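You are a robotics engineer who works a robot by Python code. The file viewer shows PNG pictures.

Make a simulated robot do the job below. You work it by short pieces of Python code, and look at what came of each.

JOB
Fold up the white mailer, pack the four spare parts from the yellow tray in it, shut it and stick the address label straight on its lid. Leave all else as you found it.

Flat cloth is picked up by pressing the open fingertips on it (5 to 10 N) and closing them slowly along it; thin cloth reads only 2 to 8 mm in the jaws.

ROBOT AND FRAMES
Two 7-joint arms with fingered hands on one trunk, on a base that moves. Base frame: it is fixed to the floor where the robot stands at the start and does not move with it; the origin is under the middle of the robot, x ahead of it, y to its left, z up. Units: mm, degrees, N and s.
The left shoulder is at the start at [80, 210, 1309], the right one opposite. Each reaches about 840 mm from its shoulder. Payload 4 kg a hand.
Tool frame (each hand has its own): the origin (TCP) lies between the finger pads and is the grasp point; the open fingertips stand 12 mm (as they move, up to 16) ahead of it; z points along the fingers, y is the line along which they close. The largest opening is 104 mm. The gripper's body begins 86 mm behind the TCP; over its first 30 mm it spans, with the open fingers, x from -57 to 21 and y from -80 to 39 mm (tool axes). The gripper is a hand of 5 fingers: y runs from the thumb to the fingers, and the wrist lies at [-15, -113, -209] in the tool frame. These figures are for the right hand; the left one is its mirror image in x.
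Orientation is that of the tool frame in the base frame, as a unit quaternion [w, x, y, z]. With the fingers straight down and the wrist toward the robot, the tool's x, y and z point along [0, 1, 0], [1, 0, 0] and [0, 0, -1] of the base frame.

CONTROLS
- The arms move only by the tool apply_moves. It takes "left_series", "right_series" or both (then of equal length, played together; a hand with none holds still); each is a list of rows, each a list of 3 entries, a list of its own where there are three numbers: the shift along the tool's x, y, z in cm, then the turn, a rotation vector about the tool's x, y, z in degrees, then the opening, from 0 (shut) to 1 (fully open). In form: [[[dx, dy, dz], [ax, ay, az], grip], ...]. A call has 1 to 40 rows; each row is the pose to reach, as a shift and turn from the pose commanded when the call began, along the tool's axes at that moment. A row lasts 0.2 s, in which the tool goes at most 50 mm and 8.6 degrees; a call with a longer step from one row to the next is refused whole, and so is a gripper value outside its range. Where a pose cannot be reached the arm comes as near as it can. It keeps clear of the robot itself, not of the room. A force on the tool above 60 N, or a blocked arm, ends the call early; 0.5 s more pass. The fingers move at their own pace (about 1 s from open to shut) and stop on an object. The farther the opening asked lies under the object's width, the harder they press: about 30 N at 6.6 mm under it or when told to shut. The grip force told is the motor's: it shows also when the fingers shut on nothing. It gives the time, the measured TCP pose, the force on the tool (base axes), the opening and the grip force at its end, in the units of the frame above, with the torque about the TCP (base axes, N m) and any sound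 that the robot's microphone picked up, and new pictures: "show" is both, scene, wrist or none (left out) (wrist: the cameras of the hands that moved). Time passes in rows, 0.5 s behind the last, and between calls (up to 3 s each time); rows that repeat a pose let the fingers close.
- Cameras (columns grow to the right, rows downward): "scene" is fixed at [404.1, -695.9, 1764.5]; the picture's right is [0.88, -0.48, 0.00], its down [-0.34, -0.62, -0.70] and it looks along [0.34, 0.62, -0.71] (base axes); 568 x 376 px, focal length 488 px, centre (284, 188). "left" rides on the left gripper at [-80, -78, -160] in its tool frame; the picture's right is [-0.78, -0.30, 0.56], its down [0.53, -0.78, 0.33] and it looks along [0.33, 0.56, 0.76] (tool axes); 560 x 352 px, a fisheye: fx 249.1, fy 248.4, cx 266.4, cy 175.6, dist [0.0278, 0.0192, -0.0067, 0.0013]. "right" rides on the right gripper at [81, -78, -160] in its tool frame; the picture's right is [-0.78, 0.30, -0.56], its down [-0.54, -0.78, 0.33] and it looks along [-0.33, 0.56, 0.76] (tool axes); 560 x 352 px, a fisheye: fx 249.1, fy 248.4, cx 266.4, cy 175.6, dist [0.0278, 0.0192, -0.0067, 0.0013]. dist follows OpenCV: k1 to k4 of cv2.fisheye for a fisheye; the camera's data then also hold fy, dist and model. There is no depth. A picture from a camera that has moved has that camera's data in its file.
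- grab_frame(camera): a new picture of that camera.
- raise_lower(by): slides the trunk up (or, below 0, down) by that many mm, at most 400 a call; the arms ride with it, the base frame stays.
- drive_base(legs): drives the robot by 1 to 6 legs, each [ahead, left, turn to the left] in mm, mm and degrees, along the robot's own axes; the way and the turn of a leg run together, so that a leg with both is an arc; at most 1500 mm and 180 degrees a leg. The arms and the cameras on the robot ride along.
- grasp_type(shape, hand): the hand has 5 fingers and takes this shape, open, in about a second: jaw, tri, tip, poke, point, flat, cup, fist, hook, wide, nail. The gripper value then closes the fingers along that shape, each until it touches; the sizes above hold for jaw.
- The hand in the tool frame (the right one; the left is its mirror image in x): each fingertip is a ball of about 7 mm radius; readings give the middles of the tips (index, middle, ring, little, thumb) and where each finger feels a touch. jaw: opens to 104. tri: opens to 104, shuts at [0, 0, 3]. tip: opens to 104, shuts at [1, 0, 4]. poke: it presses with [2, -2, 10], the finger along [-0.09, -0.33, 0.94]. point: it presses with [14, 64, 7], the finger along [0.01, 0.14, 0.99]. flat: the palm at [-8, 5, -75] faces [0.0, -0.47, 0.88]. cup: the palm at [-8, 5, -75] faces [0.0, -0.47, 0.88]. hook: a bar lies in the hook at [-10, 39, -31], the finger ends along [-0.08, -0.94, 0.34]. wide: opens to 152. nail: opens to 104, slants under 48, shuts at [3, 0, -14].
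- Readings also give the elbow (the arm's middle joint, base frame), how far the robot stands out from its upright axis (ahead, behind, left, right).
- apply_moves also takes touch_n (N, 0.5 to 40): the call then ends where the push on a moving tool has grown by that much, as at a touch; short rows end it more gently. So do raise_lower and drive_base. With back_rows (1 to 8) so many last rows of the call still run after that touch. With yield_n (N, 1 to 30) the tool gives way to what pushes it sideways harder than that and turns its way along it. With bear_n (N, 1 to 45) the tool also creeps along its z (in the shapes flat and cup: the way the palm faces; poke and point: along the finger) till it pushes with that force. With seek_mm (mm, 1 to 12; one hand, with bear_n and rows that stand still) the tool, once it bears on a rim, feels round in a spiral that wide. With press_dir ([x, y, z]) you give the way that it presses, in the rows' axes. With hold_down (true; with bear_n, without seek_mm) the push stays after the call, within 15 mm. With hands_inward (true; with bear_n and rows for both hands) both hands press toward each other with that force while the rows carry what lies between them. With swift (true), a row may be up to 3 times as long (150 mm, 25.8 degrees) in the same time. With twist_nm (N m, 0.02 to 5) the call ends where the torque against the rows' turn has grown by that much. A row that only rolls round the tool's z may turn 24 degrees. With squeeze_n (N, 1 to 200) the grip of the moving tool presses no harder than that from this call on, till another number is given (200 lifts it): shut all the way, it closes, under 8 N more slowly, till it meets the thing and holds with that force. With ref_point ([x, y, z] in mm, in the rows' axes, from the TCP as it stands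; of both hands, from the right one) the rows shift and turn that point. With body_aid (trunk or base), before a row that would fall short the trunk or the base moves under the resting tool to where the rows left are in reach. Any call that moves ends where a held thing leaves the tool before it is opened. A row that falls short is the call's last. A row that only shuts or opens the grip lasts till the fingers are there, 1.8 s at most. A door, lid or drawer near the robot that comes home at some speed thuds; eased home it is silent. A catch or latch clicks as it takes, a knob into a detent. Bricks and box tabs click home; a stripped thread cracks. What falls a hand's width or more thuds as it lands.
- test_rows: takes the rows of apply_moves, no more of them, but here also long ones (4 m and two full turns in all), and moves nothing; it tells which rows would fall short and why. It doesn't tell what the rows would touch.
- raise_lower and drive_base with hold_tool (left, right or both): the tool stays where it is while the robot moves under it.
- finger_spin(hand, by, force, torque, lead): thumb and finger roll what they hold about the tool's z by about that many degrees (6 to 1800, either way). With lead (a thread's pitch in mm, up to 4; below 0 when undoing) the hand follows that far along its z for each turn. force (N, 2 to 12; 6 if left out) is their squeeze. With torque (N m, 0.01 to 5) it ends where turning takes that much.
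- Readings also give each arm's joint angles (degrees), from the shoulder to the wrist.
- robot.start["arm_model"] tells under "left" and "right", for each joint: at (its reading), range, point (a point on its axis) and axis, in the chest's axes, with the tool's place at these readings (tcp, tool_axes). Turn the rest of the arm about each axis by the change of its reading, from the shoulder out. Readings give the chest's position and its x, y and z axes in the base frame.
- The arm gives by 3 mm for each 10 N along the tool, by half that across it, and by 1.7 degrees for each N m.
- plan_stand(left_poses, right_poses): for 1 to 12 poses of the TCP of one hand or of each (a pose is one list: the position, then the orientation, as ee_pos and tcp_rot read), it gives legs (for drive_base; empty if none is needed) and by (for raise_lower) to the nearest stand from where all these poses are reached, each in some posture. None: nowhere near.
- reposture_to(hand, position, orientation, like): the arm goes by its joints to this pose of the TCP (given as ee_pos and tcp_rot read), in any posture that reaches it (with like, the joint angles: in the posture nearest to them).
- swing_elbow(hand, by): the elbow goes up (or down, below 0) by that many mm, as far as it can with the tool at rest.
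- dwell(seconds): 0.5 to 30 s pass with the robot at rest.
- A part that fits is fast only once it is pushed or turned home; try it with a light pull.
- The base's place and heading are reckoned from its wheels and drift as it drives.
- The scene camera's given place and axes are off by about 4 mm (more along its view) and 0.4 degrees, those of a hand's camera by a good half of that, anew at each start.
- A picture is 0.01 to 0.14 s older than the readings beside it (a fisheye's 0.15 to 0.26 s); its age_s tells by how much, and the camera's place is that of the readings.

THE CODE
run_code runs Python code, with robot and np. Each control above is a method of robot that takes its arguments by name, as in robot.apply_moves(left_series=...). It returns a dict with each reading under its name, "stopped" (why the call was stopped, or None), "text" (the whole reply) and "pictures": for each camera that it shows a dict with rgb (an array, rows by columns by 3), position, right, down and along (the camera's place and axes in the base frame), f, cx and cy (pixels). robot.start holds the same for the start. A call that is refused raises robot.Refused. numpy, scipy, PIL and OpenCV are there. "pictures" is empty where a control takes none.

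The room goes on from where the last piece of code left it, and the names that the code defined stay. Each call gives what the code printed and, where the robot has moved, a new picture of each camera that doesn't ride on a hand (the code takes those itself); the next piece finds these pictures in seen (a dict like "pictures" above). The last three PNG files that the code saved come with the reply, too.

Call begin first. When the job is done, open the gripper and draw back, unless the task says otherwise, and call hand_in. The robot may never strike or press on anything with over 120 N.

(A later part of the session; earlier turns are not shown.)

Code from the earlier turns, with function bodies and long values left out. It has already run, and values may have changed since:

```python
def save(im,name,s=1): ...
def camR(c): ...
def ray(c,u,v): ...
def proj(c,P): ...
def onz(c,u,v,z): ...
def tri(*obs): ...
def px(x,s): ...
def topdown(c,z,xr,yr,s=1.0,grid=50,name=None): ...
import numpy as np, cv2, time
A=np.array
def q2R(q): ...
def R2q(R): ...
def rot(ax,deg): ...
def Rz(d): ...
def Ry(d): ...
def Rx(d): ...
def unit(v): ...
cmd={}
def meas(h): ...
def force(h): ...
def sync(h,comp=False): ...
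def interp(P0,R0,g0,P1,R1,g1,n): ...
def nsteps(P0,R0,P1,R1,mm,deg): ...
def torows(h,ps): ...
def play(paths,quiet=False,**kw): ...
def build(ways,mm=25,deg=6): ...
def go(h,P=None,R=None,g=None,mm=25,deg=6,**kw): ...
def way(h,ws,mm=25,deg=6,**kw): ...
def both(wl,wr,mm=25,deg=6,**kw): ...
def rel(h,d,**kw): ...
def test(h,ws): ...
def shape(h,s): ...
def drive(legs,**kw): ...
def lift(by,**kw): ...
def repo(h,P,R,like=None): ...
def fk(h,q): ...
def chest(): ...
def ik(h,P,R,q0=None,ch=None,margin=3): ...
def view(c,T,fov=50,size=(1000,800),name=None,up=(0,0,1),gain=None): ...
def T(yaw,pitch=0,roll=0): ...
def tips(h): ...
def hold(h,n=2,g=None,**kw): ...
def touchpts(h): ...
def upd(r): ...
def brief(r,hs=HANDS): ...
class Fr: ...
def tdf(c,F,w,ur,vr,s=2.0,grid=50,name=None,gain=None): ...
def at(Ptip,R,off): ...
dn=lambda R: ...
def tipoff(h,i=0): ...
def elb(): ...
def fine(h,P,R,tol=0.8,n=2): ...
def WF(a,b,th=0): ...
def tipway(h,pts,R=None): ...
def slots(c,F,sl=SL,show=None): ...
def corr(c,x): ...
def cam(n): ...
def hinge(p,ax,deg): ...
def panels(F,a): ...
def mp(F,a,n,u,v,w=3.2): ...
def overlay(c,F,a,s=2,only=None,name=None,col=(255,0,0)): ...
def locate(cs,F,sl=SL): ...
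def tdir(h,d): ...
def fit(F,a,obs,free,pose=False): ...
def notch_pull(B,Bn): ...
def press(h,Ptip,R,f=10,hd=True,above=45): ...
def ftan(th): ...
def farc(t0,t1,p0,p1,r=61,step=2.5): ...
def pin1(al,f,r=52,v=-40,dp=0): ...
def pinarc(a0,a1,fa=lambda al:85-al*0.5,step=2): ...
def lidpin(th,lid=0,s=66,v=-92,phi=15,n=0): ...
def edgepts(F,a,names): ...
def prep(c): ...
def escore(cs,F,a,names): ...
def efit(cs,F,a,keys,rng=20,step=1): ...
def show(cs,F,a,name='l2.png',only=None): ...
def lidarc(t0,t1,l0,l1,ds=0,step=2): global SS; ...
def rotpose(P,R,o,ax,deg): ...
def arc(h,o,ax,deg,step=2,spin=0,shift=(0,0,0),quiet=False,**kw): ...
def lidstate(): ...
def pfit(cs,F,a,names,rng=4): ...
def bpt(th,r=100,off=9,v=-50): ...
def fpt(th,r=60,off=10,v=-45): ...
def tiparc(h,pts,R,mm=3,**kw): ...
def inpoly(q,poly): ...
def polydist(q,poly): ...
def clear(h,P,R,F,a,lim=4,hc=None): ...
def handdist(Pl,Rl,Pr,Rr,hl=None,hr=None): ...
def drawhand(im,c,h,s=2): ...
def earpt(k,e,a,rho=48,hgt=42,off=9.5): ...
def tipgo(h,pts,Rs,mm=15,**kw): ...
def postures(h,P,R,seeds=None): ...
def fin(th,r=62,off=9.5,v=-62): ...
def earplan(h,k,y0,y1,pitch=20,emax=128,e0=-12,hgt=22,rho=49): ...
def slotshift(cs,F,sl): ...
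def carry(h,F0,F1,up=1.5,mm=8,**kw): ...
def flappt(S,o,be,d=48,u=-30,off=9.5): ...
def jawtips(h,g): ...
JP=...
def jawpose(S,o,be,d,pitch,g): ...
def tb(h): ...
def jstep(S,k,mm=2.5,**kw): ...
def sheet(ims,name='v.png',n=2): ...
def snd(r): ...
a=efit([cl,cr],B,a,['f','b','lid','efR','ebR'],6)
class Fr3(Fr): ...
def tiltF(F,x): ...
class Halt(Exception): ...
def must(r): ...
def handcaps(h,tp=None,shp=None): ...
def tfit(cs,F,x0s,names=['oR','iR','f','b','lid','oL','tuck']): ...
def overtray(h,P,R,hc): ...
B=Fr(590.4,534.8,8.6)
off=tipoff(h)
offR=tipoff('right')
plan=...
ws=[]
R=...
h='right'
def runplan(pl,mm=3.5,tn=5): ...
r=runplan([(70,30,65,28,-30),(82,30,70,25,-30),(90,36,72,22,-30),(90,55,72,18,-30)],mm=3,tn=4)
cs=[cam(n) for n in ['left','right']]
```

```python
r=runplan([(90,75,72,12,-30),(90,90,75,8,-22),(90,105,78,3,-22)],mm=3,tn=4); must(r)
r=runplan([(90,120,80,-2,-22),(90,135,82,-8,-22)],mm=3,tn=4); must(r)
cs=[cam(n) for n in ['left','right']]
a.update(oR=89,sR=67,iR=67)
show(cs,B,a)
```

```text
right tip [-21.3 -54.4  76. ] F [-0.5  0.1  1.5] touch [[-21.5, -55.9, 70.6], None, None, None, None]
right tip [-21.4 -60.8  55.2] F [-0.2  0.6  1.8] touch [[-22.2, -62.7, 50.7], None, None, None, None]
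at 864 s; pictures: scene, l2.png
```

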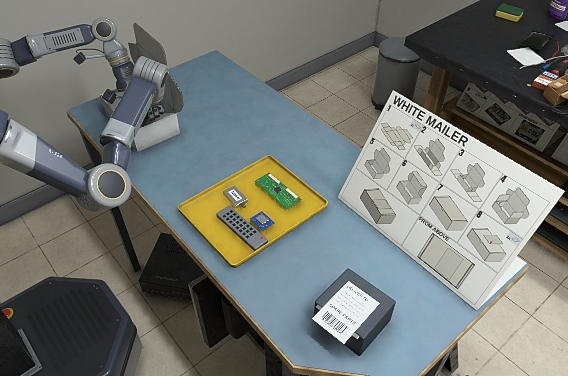

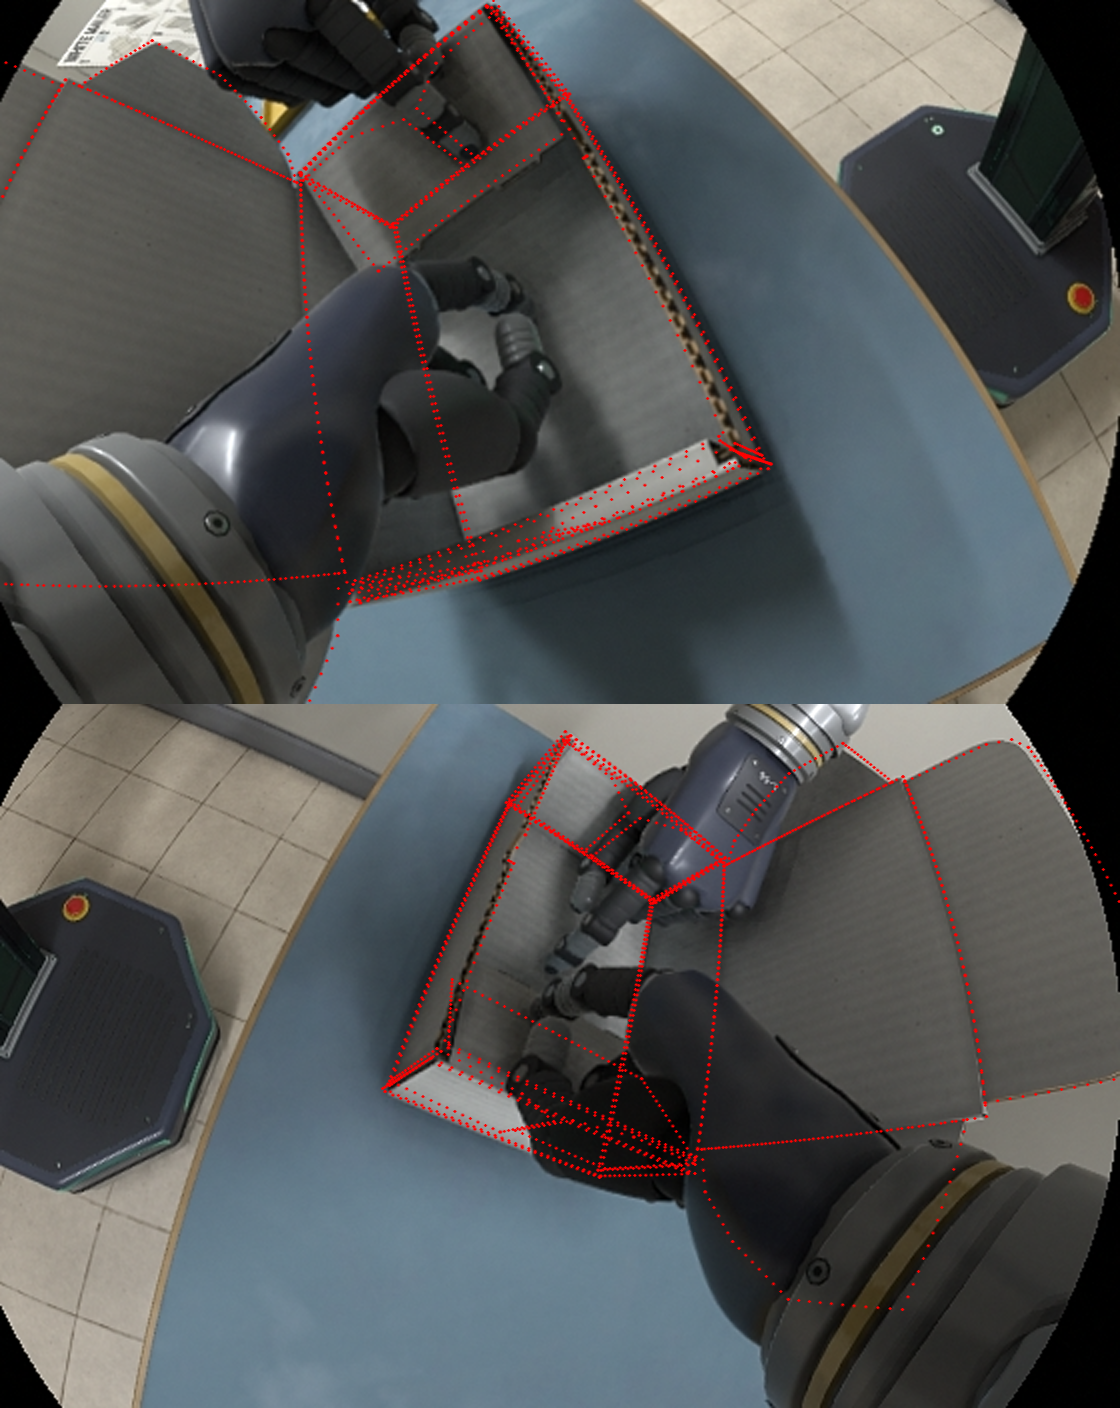

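```python
r=runplan([(90,120,80,-2,-22),(90,105,78,3,-22),(90,90,75,8,-22),(90,75,72,12,-26),(88,55,72,18,-30),(80,45,72,20,-30)],mm=6,tn=5); must(r)
r=go('right',cmd['right'][0]+B.R@A([-10,-10,35.]),cmd['right'][1],mm=10); must(r)
cs=[cam(n) for n in ['left','right']]
a.update(oR=72,sR=38,iR=38)
try: print(efit(cs,B,a,['oR','iR'],rng=20))
except Exception as e: print(e)
print(a)
show(cs,B,a)
for k in JP:
    q=jawpose('R',*k); print(k,[ (B.inv(x).round(0) if x.shape==(3,) else (B.R.T@x[:,2]).round(2)) for x in q if isinstance(x,np.ndarray)])
```

```text
right tip [ -31.2 -101.2  127. ] F [0.1 0.1 0.3] touch None
t=870.4  | R P[569.6, 359.1, 990.4] F[0.6, 0.1, 0.1] op96.1 gf0.0
    left_still pressing with: 18
{'oR': 65.0, 'iR': 41.0}
{'f': 90.0, 'b': 89.0, 'lid': -3.0, 'tuck': 0, 'efL': 90, 'efR': 88.0, 'ebL': 90, 'ebR': 91.0, 'oL': 90, 'oR': 65.0, 'sL': 90, 'sR': 38, 'iL': 90, 'iR': 41.0, 'wL': 0, 'wR': 0}
{'f': 90.0, 'b': 89.0, 'lid': -3.0, 'tuck': 0, 'efL': 90, 'efR': 88.0, 'ebL': 90, 'ebR': 91.0, 'oL': 90, 'oR': 72, 'sL': 90, 'sR': 38, 'iL': 90, 'iR': 38, 'wL': 0, 'wR': 0}
(72, 50, 50, 38, 0.62) [array([ -14., -145.,  106.]), array([-0. ,  0.6, -0.8])]
(78, 68, 50, 38, 0.62) [array([ -14., -118.,   96.]), array([-0. ,  0.6, -0.8])]
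(86, 78, 49, 37, 0.62) [array([-14., -98.,  84.]), array([-0. ,  0.6, -0.8])]
(90, 95, 48, 30, 0.6) [array([-14., -89.,  70.]), array([ 0. ,  0.5, -0.9])]
(90, 115, 48, 20, 0.52) [array([-14., -87.,  60.]), array([-0. ,  0.3, -0.9])]
(90, 135, 48, 8, 0.43) [array([-14., -90.,  51.]), array([-0. ,  0.1, -1. ])]
(90, 150, 46, 2, 0.33) [array([-14., -93.,  46.]), array([ 0.,  0., -1.])]
(90, 165, 44, 0, 0.23) [array([-14., -99.,  40.]), array([ 0.,  0., -1.])]
(90, 178, 43, 0, 0.14) [array([ -14., -103.,   37.]), array([ 0.,  0., -1.])]
at 870 s; pictures: scene, l2.png
```

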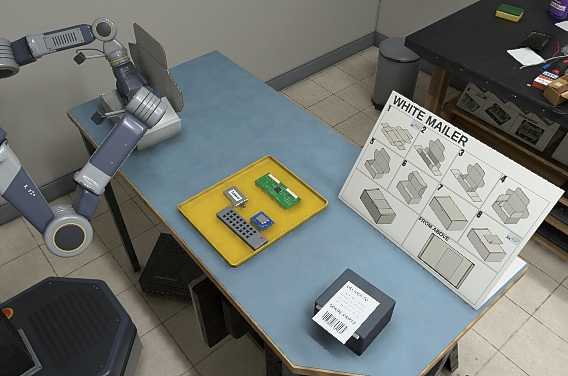

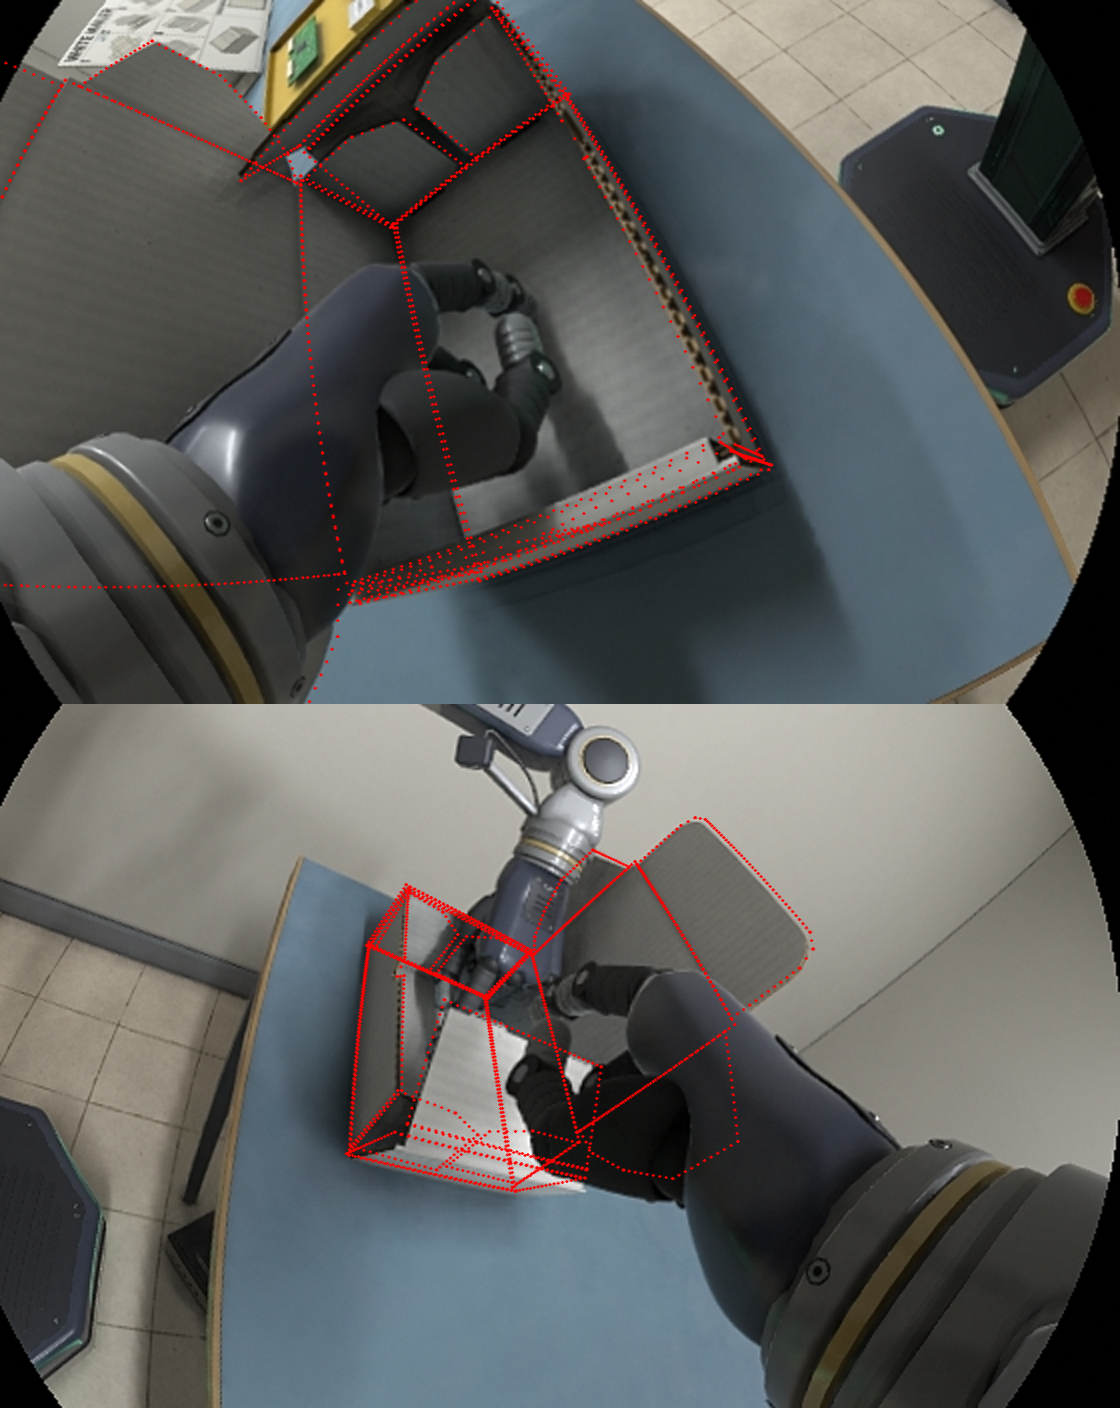

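```python
h='right'
a.update(oR=65,sR=39,iR=41)
P,R=jawpose('R',*JP[0])[:2]
Pup=P-R[:,2]*55+A([0,0,15.])
r=go(h,cmd[h][0]+B.R@A([0,-25,25.]),cmd[h][1],mm=15); must(r)
r=shape(h,'jaw')
r=go(h,Pup,R,g=.62,mm=12,deg=5); must(r)
hold(h,3,g=.62)
for k in [(65,55,50,38,0.62),JP[0]]:
    P,R=jawpose('R',*k)[:2]
    print(k,clear(h,P,R,B,a,lim=8))
print(np.array([B.inv(t) for t in tips(h)]).round(0))
print(test(h,[jawpose('R',*k)[:2] for k in JP])['text'][:200])
cs=[cam(n) for n in ['left','right']]
show(cs,B,a)
```

```text
t=871.4  | R P[571.8, 334.9, 1017.5] F[0.2, -0.2, 0.1] op96.1 gf0.0
    left_still pressing with: 18
right jaw [[6.3, 58.6, 1.8], [-11.6, 55.1, 4.2], [-27.7, 49.6, 1.5], [-41.9, 46.3, -14.6], [1.3, -57.4, 2.4]] None
t=874.0  | R P[603.1, 356.3, 1014.5] F[0.1, -0.2, -0.2] op63.8 gf0.0
    left_still pressing with: 18
t=874.8  | R P[602.9, 356.1, 1014.4] F[-0.3, 0.8, 0.3] op64.4 gf0.1
    left_mean force: [-0.57, 5.38, 18.62]
    left_still pressing with: 18
    right_mean force: [-0.01, 0.05, 0.01]
(65, 55, 50, 38, 0.62) {}
(72, 50, 50, 38, 0.62) {}
[[ -20. -146.  186.]
 [  -4. -146.  185.]
 [  12. -147.  189.]
 [  29. -153.  199.]
 [ -15. -208.  138.]]
every row is in reach
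right fingertips at the last pose, as now bent (base frame): [[579.0, 467.0, 883.0], [596.0, 470.0, 883.0], [612.0, 473.0, 887.0], [627.0, 478.0, 899.0], [597.0, 390.0, 884.0]]
every row is in reach
right fingertips at the last pose, as now bent (base frame): [[579.0, 467.0, 883.0], [596.0, 470.0, 883.0], [612.0, 473.0, 887.0], [627.0, 478.0, 899.0], [597.0, 390.0, 884.0]]
at 875 s; pictures: scene, l2.png
```

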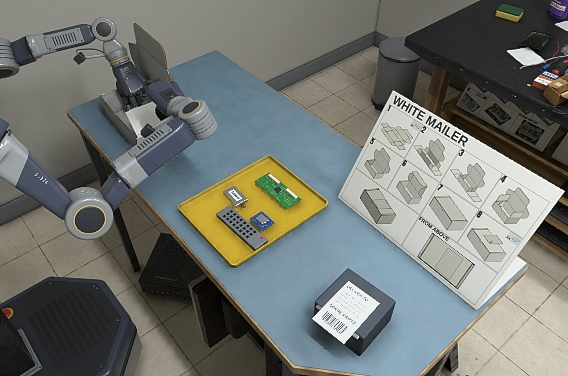

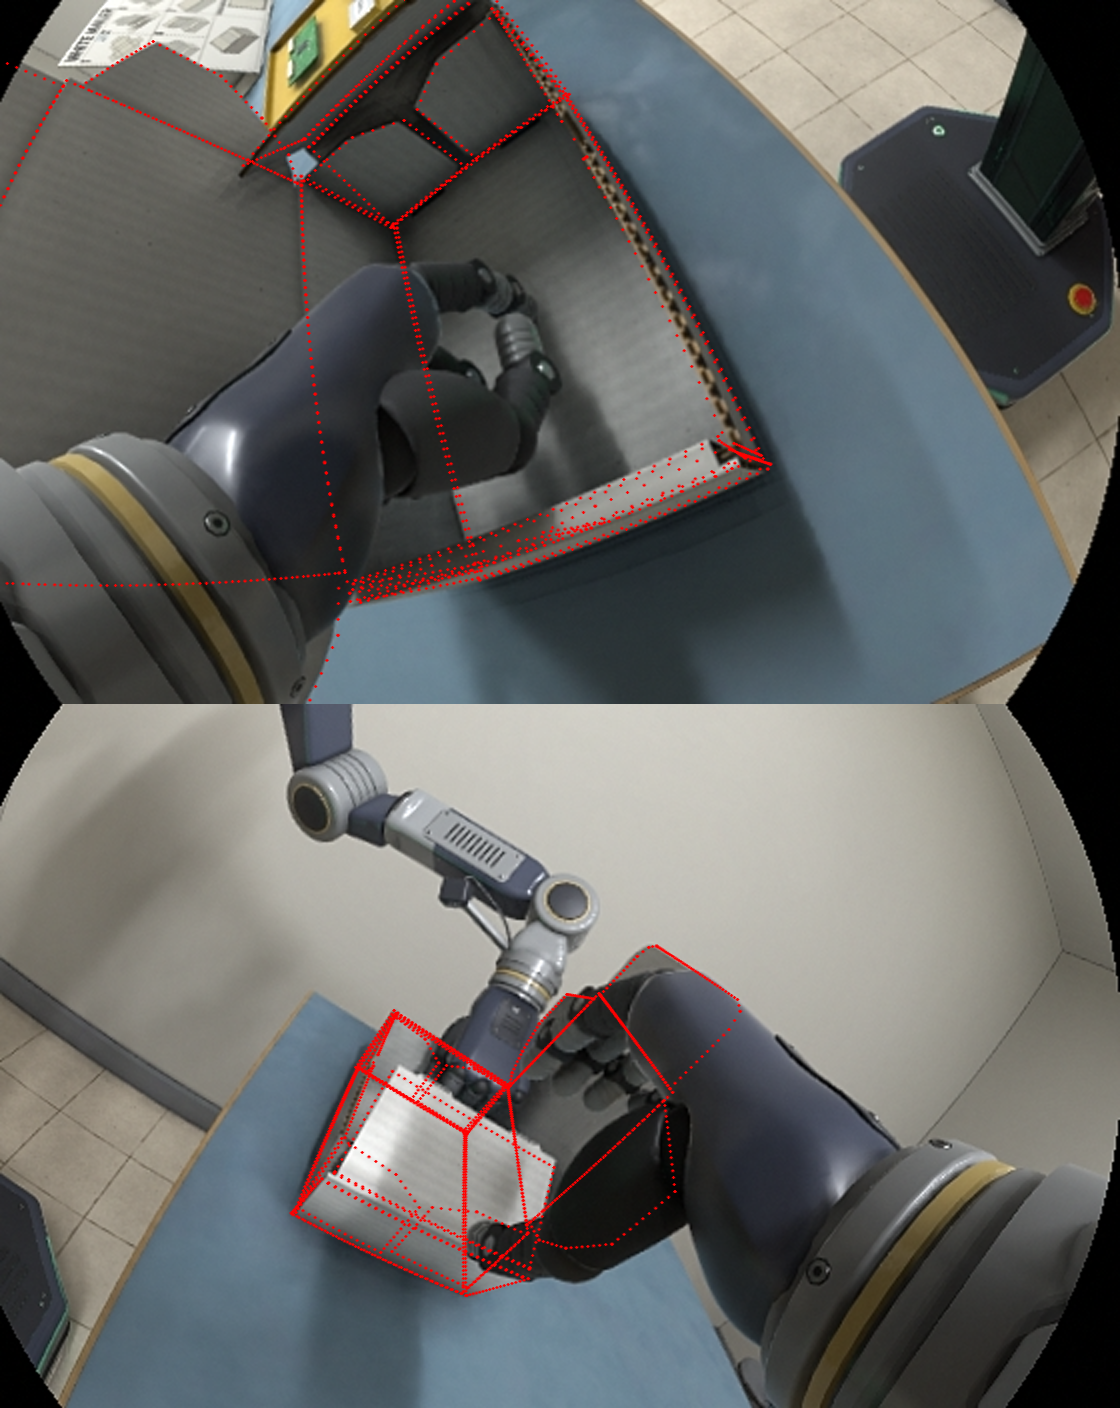

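```python
for k in JP[:6]:
    r=jstep('R',k,mm=3.5 if k in JP[:1] else 2.5,touch_n=6); must(r)
cs=[cam(n) for n in ['left','right']]
a.update(oR=90,sR=67,iR=67)
show(cs,B,a)
```

```text
(72, 50, 50, 38, 0.62) F [0.1 0.1 0. ] op 64.4 gf 0.1 None  []
(78, 68, 50, 38, 0.62) F [-0.  -0.   0.3] op 64.4 gf 0.1 None  []
(86, 78, 49, 37, 0.62) F [ 0.1 -0.5  0.3] op 64.7 gf 0.0 [None, None, None, None, [-14.0, -122.0, 59.0]]  []
(90, 95, 48, 30, 0.6) F [ 0.3 -0.7  0.7] op 62.8 gf 0.0 [None, [-4.0, -50.0, 80.0], None, None, [-15.0, -114.0, 50.0]]  []
(90, 115, 48, 20, 0.52) F [-0.2 -0.5  1. ] op 52.4 gf 0.2 [[-21.0, -57.0, 60.0], [-3.0, -53.0, 59.0], None, None, [-16.0, -112.0, 44.0]]  []
(90, 135, 48, 8, 0.43) F [ 0.1 -1.4  2.1] op 41.0 gf 1.3 [[-22.0, -65.0, 46.0], [-5.0, -62.0, 44.0], None, None, [-17.0, -112.0, 45.0]]  []
at 892 s; pictures: scene, l2.png
```

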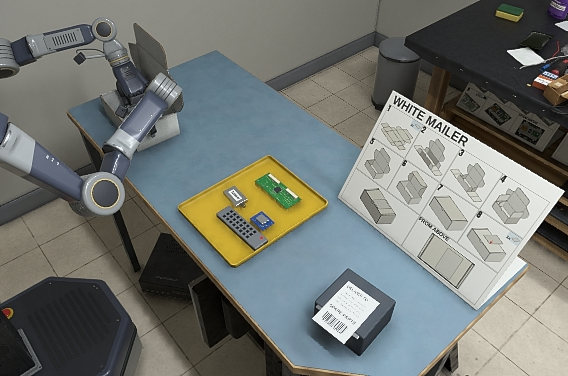

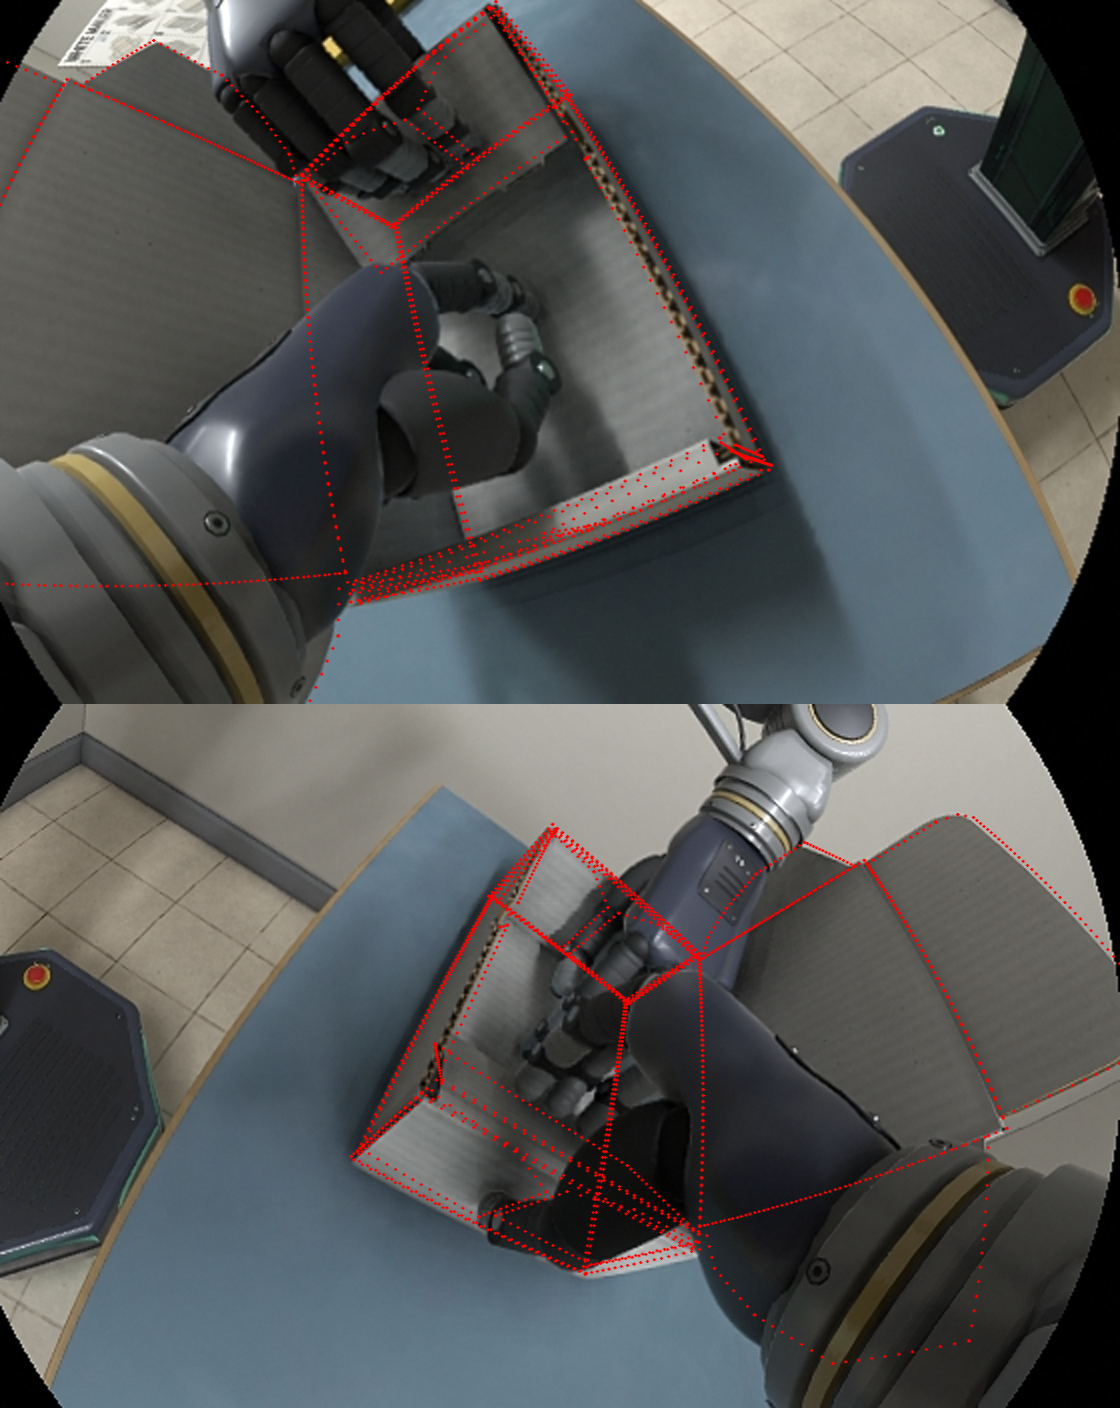

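```python
for k in JP[6:]:
    r=jstep('R',k,mm=2.5,touch_n=8); must(r)
cs=[cam(n) for n in ['left','right']]
a.update(oR=90,sR=85,iR=85)
show(cs,B,a)
```

```text
(90, 150, 46, 2, 0.33) F [-0.4 -2.1  2.4] op 31.4 gf 4.5 [[-20.0, -79.0, 40.0], [-4.0, -79.0, 39.0], None, None, [-15.0, -111.0, 42.0]]  []
(90, 165, 44, 0, 0.23) F [ 0.9 -3.9  5.3] op 24.7 gf 1.7 [[-23.0, -87.0, 34.0], None, [11.0, -87.0, 38.0], None, [-15.0, -110.0, 37.0]]  []
(90, 178, 43, 0, 0.14) F [-0.  -0.7  4.2] op 21.1 gf 30.3 [[-21.0, -91.0, 34.0], [-4.0, -90.0, 34.0], [11.0, -92.0, 38.0], None, [-16.0, -112.0, 38.0]]  []
at 897 s; pictures: scene, l2.png
```

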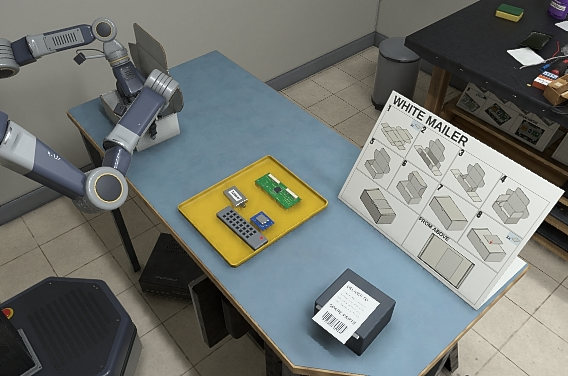

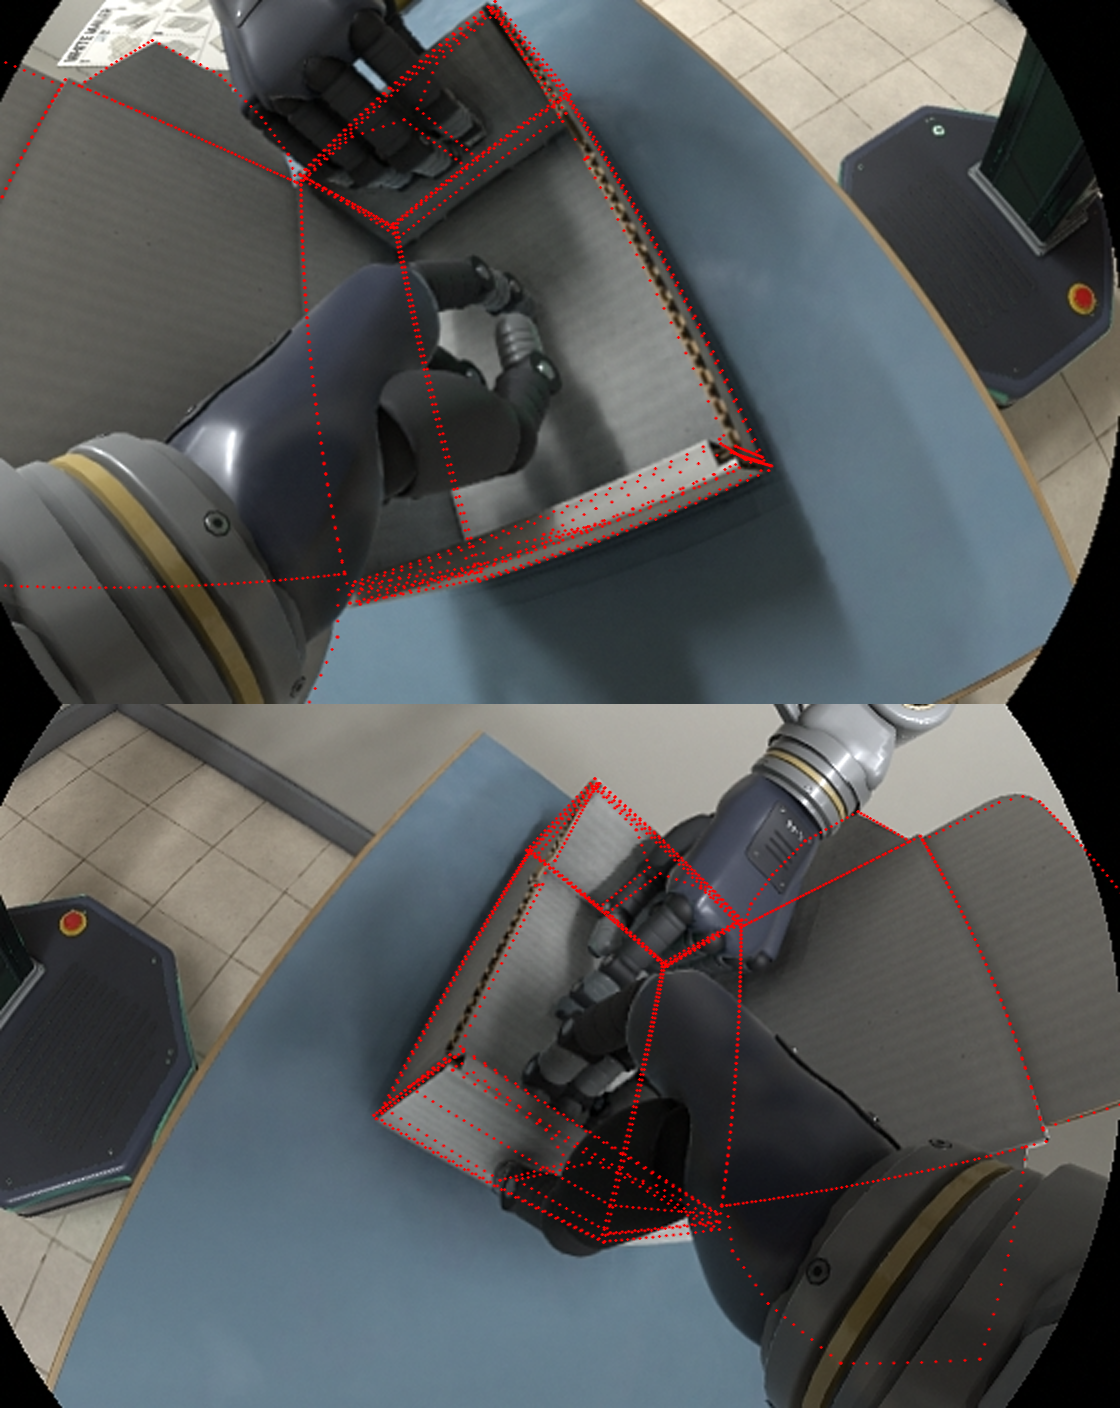

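```python
h='right'
r=hold(h,3,g=0.0,squeeze_n=200); print(snd(r))
Pj=cmd[h][0].copy(); Rj=cmd[h][1].copy(); lifted=0
for i in range(4):
    op=r.get('right_opening', None)
    lifted+=1.5
    r=go(h,Pj+A([0,0,lifted]),Rj,g=0.0,mm=1.0); print(snd(r))
    op=[v for k,v in r.items() if 'right' in k and 'open' in k]; print(op)
    if op and op[0]<12.5: break
cs=[cam(n) for n in ['left','right']]
a.update(oR=90,sR=90,iR=90)
show(cs,B,a)
```

```text
t=897.9  | R P[590.2, 430.7, 888.6] F[0.1, -0.7, 5.6] op21.0 gf29.9 touch[[583.1, 441.9, 885.4], [599.0, 444.5, 884.5], [616.0, 445.4, 888.6], None, [591.6, 421.7, 888.2]]
    left_mean force: [-0.16, 4.36, 18.65]
    left_still pressing with: 18
    right_mean force: [0.33, -0.52, 4.6]
{}
t=898.6  | R P[590.7, 429.4, 889.5] F[1.3, -0.6, 3.7] op19.8 gf30.2 touch[[583.6, 439.4, 885.4], [599.1, 441.9, 886.2], [615.2, 444.6, 888.5], None, [591.8, 421.6, 888.4]]
    left_still pressing with: 18
{}
[19.8]
t=899.3  | R P[590.8, 429.0, 889.5] F[0.5, -2.7, -0.5] op19.8 gf29.7 touch[[584.6, 439.6, 885.7], [599.6, 441.1, 886.5], [615.9, 442.8, 890.2], None, [592.5, 420.4, 888.2]]
    left_still pressing with: 18
{}
[19.8]
t=900.0  | R P[590.4, 428.9, 889.7] F[0.0, -3.4, 0.2] op18.6 gf29.8 touch[[583.9, 438.1, 886.4], [598.6, 440.9, 886.8], [615.6, 442.0, 890.0], None, [591.6, 422.8, 889.3]]
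    left_still pressing with: 18
{}
[18.6]
t=900.8  | R P[592.0, 425.1, 889.7] F[0.6, -5.5, 0.2] op14.0 gf29.8 touch[[585.0, 430.5, 887.4], [602.1, 432.5, 888.0], [617.4, 435.3, 891.1], None, [594.1, 421.5, 888.9]]
    left_still pressing with: 18
{}
[14.0]
at 901 s; pictures: scene, l2.png
```

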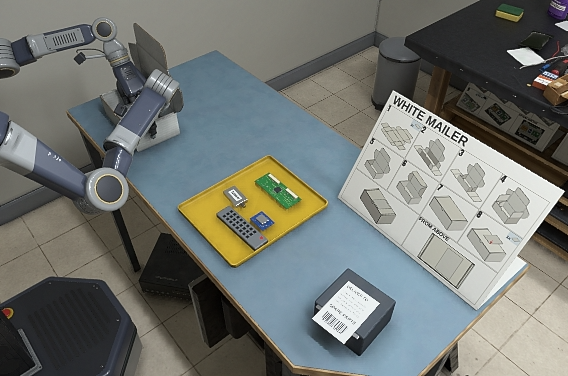

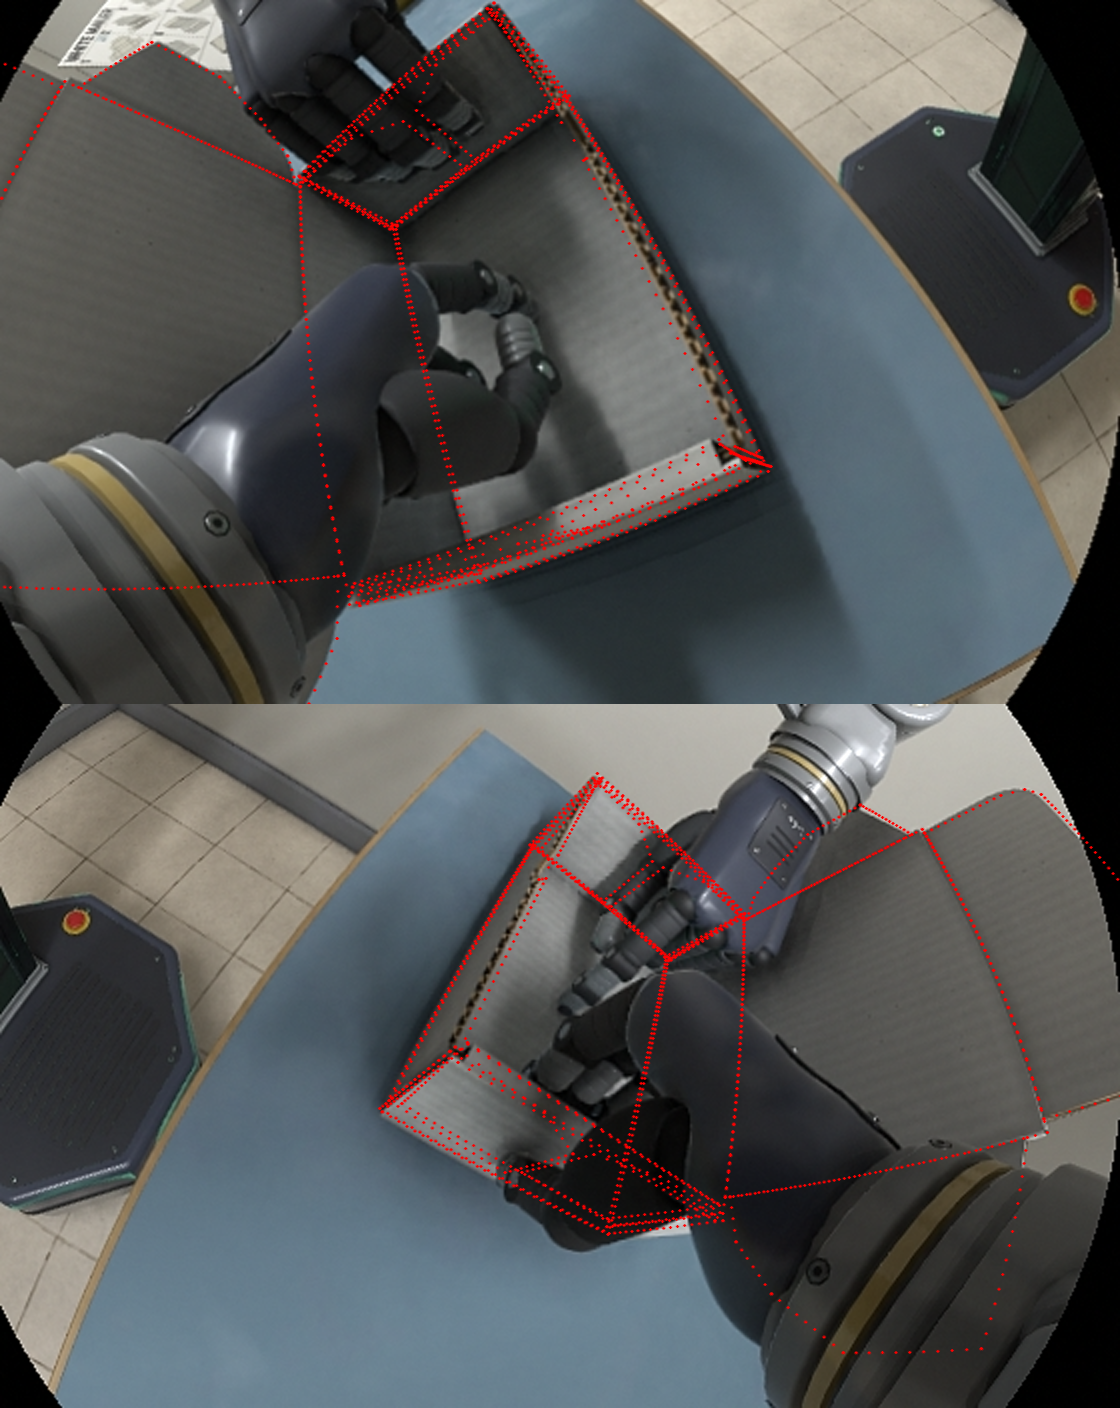

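```python
r=hold(h,4,g=0.0); print(snd(r), r['right_opening'] if 'right_opening' in r else '')
op=[v for k,v in r.items() if 'right' in k and 'open' in k][0]
if op>11.5:
    r=go(h,Pj+A([0,0,lifted+1.0]),Rj,g=0.0,mm=1.0); print(snd(r))
r=go(h,Pj+A([0,0,1.5]),Rj,g=0.0,mm=1.5); print(snd(r))
r=hold(h,2,g=0.0); print(snd(r))
```

```text
t=901.9  | R P[591.6, 426.1, 889.0] F[1.5, -5.1, -0.9] op11.4 gf30.1 touch[[585.4, 429.9, 886.8], [601.8, 432.4, 887.0], [618.9, 435.8, 890.1], None, [593.1, 421.7, 888.5]]
    left_mean force: [-0.85, 4.56, 19.0]
    left_still pressing with: 18
    right_mean force: [0.81, -5.87, -0.34]
{} 11.4
t=902.8  | R P[591.9, 426.3, 888.5] F[-1.1, -6.7, 4.0] op11.5 gf29.9 touch[[585.2, 429.7, 886.5], [600.9, 433.3, 887.6], [618.8, 435.7, 889.6], None, [593.6, 422.7, 887.4]]
    left_still pressing with: 18
{}
t=903.6  | R P[590.5, 426.1, 888.7] F[-0.6, -8.2, 2.4] op11.6 gf30.2 touch[[583.1, 429.5, 886.5], [601.1, 432.4, 887.4], [617.3, 435.2, 889.8], None, [592.7, 422.0, 887.7]]
    left_mean force: [-0.29, 5.29, 19.17]
    left_still pressing with: 18
    right_mean force: [-1.4, -6.84, 2.64]
{}
at 904 s; pictures: scene
```

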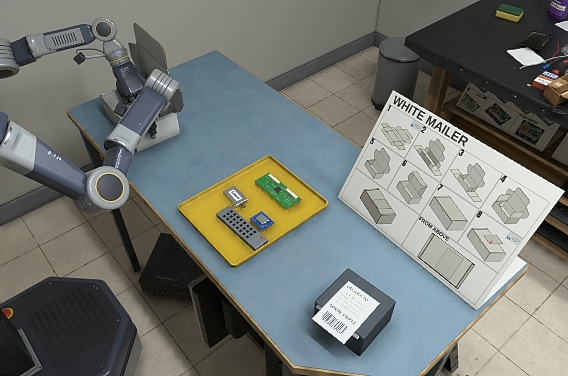

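```python
Pk=Pj+B.R@A([0,-2.5,0])
r=go(h,Pk+A([0,0,5.5]),Rj,g=0.0,mm=1.5); print(snd(r))
r=hold(h,3,g=0.0); print(snd(r))
r=go(h,Pk+A([0,0,0.5]),Rj,g=0.0,mm=1.5); print(snd(r))
r=hold(h,2,g=0.0); print(snd(r))
```

```text
t=904.6  | R P[590.6, 425.5, 889.4] F[-2.1, -1.0, 0.1] op11.0 gf29.6 touch[[584.1, 430.4, 887.0], [600.6, 433.1, 887.7], [616.6, 435.6, 889.7], None, [590.9, 421.3, 888.4]]
    left_still pressing with: 18
{}
t=905.7  | R P[590.4, 425.4, 889.5] F[-2.6, -1.6, 0.1] op10.9 gf30.0 touch[[583.7, 431.1, 886.3], [601.0, 433.4, 887.3], [616.4, 435.3, 890.5], None, [592.1, 421.6, 889.1]]
    left_mean force: [-0.34, 4.82, 18.53]
    left_still pressing with: 18
    right_mean force: [-2.18, -1.56, -0.82]
{}
t=906.7  | R P[591.3, 426.6, 889.3] F[-3.7, -4.6, 5.6] op8.7 gf29.9 touch[[584.2, 430.7, 886.4], [600.9, 433.6, 886.8], [617.6, 435.6, 890.7], [631.7, 437.9, 901.5], [592.2, 422.8, 887.7]]
    left_still pressing with: 18
{}
t=907.2  | R P[591.3, 426.6, 889.3] F[-3.2, -2.9, 6.1] op8.7 gf30.0 touch[[584.6, 430.9, 885.6], [601.1, 433.5, 886.9], [617.9, 435.1, 890.6], [631.9, 437.9, 902.2], [591.9, 422.3, 887.1]]
    left_mean force: [-0.42, 4.2, 18.32]
    left_still pressing with: 18
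    right_mean force: [-3.73, -3.25, 5.3]
{}
at 907 s; pictures: scene
```

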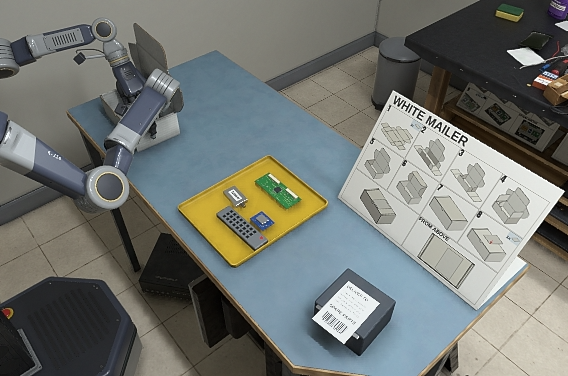

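```python
r=go(h,Pk+A([0,0,-1.0]),Rj,g=0.0,mm=1.0); print(snd(r), r.get('heard'))
for g_ in [0.10,0.14,0.18,0.25,0.4]:
    r=hold(h,2,g=g_); print(g_,snd(r), r.get('heard'))
cs=[cam(n) for n in ['left','right']]
save(np.vstack([c['rgb'] for c in cs]),'l2.png',2)
```

```text
t=908.0  | R P[591.1, 426.7, 889.2] F[-3.0, -3.4, 7.1] op8.7 gf29.6 touch[[584.2, 430.7, 886.1], [601.4, 434.0, 887.2], [616.7, 436.6, 890.8], [633.2, 438.3, 901.3], [592.2, 422.3, 887.2]]
    left_still pressing with: 18
{} None
t=909.9  | R P[590.9, 427.5, 890.4] F[-1.9, -0.6, 0.6] op12.1 gf0.0 touch[[582.9, 430.7, 887.3], None, None, None, [592.2, 422.6, 888.3]]
    left_mean force: [0.11, 4.04, 18.0]
    left_still pressing with: 18
    right_mean force: [-0.93, -1.3, 0.24]
    heard: click, click
0.1 {'heard': 'click, click'} click, click
t=910.8  | R P[590.7, 427.6, 889.9] F[-1.2, -0.4, -0.3] op15.4 gf0.0 touch[None, [601.5, 433.7, 887.7], None, None, [591.0, 422.9, 887.6]]
    left_mean force: [0.02, 3.93, 18.18]
    left_still pressing with: 18
    right_mean force: [-0.2, -0.33, 0.08]
    heard: click, click
0.14 {'heard': 'click, click'} click, click
t=911.7  | R P[590.8, 427.4, 890.0] F[0.9, -0.3, 0.4] op18.4 gf0.1
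    left_mean force: [-0.13, 4.26, 18.31]
    left_still pressing with: 18
    right_mean force: [-0.06, -0.36, 0.05]
0.18 {} None
t=912.7  | R P[590.5, 427.1, 889.9] F[-0.5, -0.3, 0.2] op27.6 gf0.0
    left_mean force: [-0.26, 3.94, 18.05]
    left_still pressing with: 18
    right_mean force: [-0.1, -0.37, -0.05]
0.25 {} None
t=913.6  | R P[590.5, 427.3, 890.0] F[0.1, -0.3, 0.6] op41.9 gf0.0
    left_mean force: [0.12, 4.2, 18.45]
    left_still pressing with: 18
    right_mean force: [-0.32, -0.29, 0.04]
0.4 {} None
at 914 s; pictures: scene, l2.png
```

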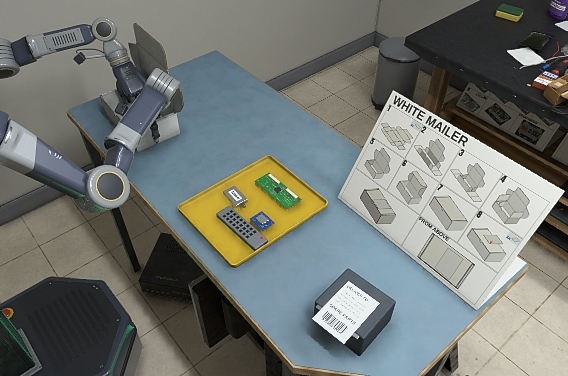

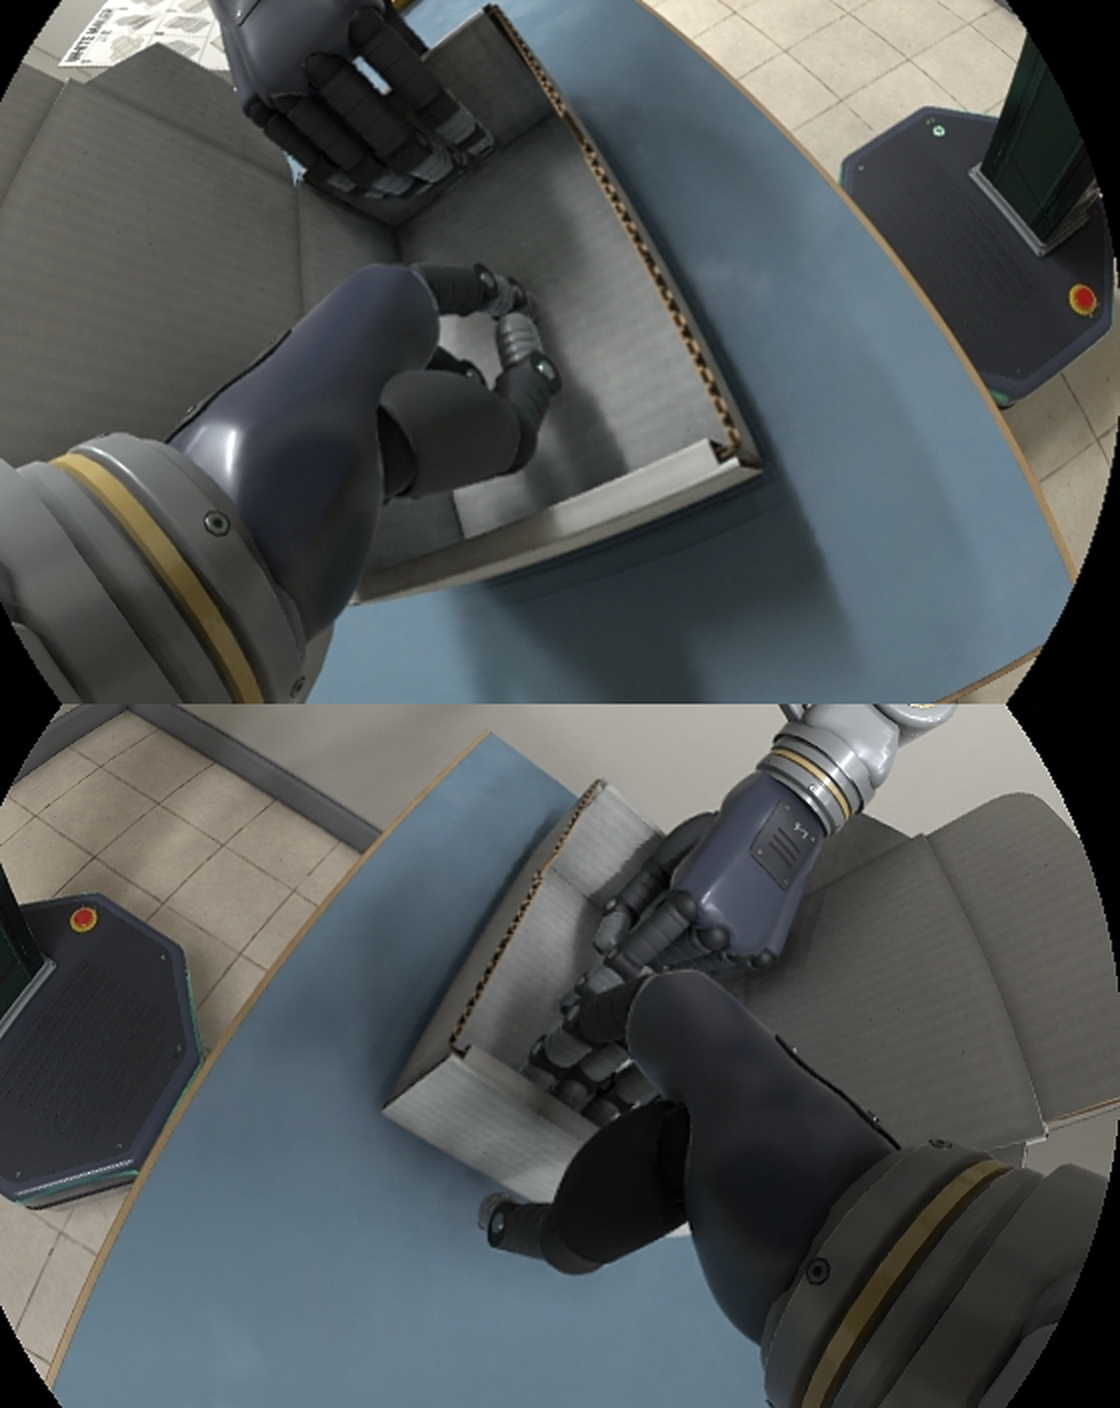

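```python
h='right'
r=go(h,cmd[h][0]+A([0,0,75.]),cmd[h][1],g=.4,mm=10,touch_n=6); must(r)
r=go(h,B(-30,-200,150),B.T(85,35),g=.4,mm=18); must(r)
r=shape(h,'point')
a.update(oR=90,sR=90,iR=90)
cs=[cam(n) for n in ['left','right']]
show(cs,B,a)
pn=panels(B,a); print(pn['wR'][1].round(0)); print(pn['tuck'][1].round(0)); print(pn['lid'][1].round(0))
offR=tipoff('right'); print(offR)
def wingpt(S,ph,s=55,d=42,off=7.0,aa=None):
    aa=dict(aa or a); aa['w'+S]=ph; sg=1 if S=='L' else -1
    return mp(B,aa,'w'+S,140.5+s,sg*(97+d),-off)
for ph,yw,pt in [(0,105,45),(20,100,45),(45,92,45),(70,88,45),(97,85,45)]:
    R=B.T(yw,pt); Pt=wingpt('R',ph); P=at(Pt,R,offR)
    print(ph,B.inv(Pt).round(0),clear(h,P,R,B,dict(a,wR=ph),lim=8))
```

```text
t=917.0  | R P[589.4, 426.3, 963.0] F[0.6, 0.7, 0.0] op42.0 gf0.0
    left_still pressing with: 18
t=918.7  | R P[591.0, 329.3, 1001.2] F[-0.2, -0.2, 0.2] op42.0 gf0.2
    left_still pressing with: 18
right point [[14.4, 64.0, -0.8], [-9.9, -8.0, -52.4], [-24.4, -10.3, -59.8], [-37.0, -10.6, -61.4], [19.4, 33.9, -26.5]] None
[[ 143.  -97.    3.]
 [ 149. -118.    3.]
 [ 168. -140.    3.]
 [ 198. -161.    3.]
 [ 242. -161.    3.]
 [ 263.  -97.    3.]]
[[270.  92.   3.]
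 [320.  92.   3.]
 [333.  87.   3.]
 [338.  76.   3.]
 [338. -76.   3.]
 [333. -87.   3.]
 [320. -92.   3.]
 [270. -92.   3.]]
[[140.  97.   3.]
 [270.  97.   3.]
 [270. -97.   3.]
 [140. -97.   3.]]
[14.4 64.  -0.8]
0 [  81. -139.  130.] {'wR:f01': 3, 'wR:f02': -1}
20 [  66. -140.  131.] {'wR:f01': 6, 'wR:f02': 0}
45 [  48. -133.  132.] {'wR:f02': -1}
70 [  35. -120.  133.] {'wR:f02': -1}
97 [  29. -101.  134.] {'wR:f02': 0}
at 920 s; pictures: scene, l2.png
```

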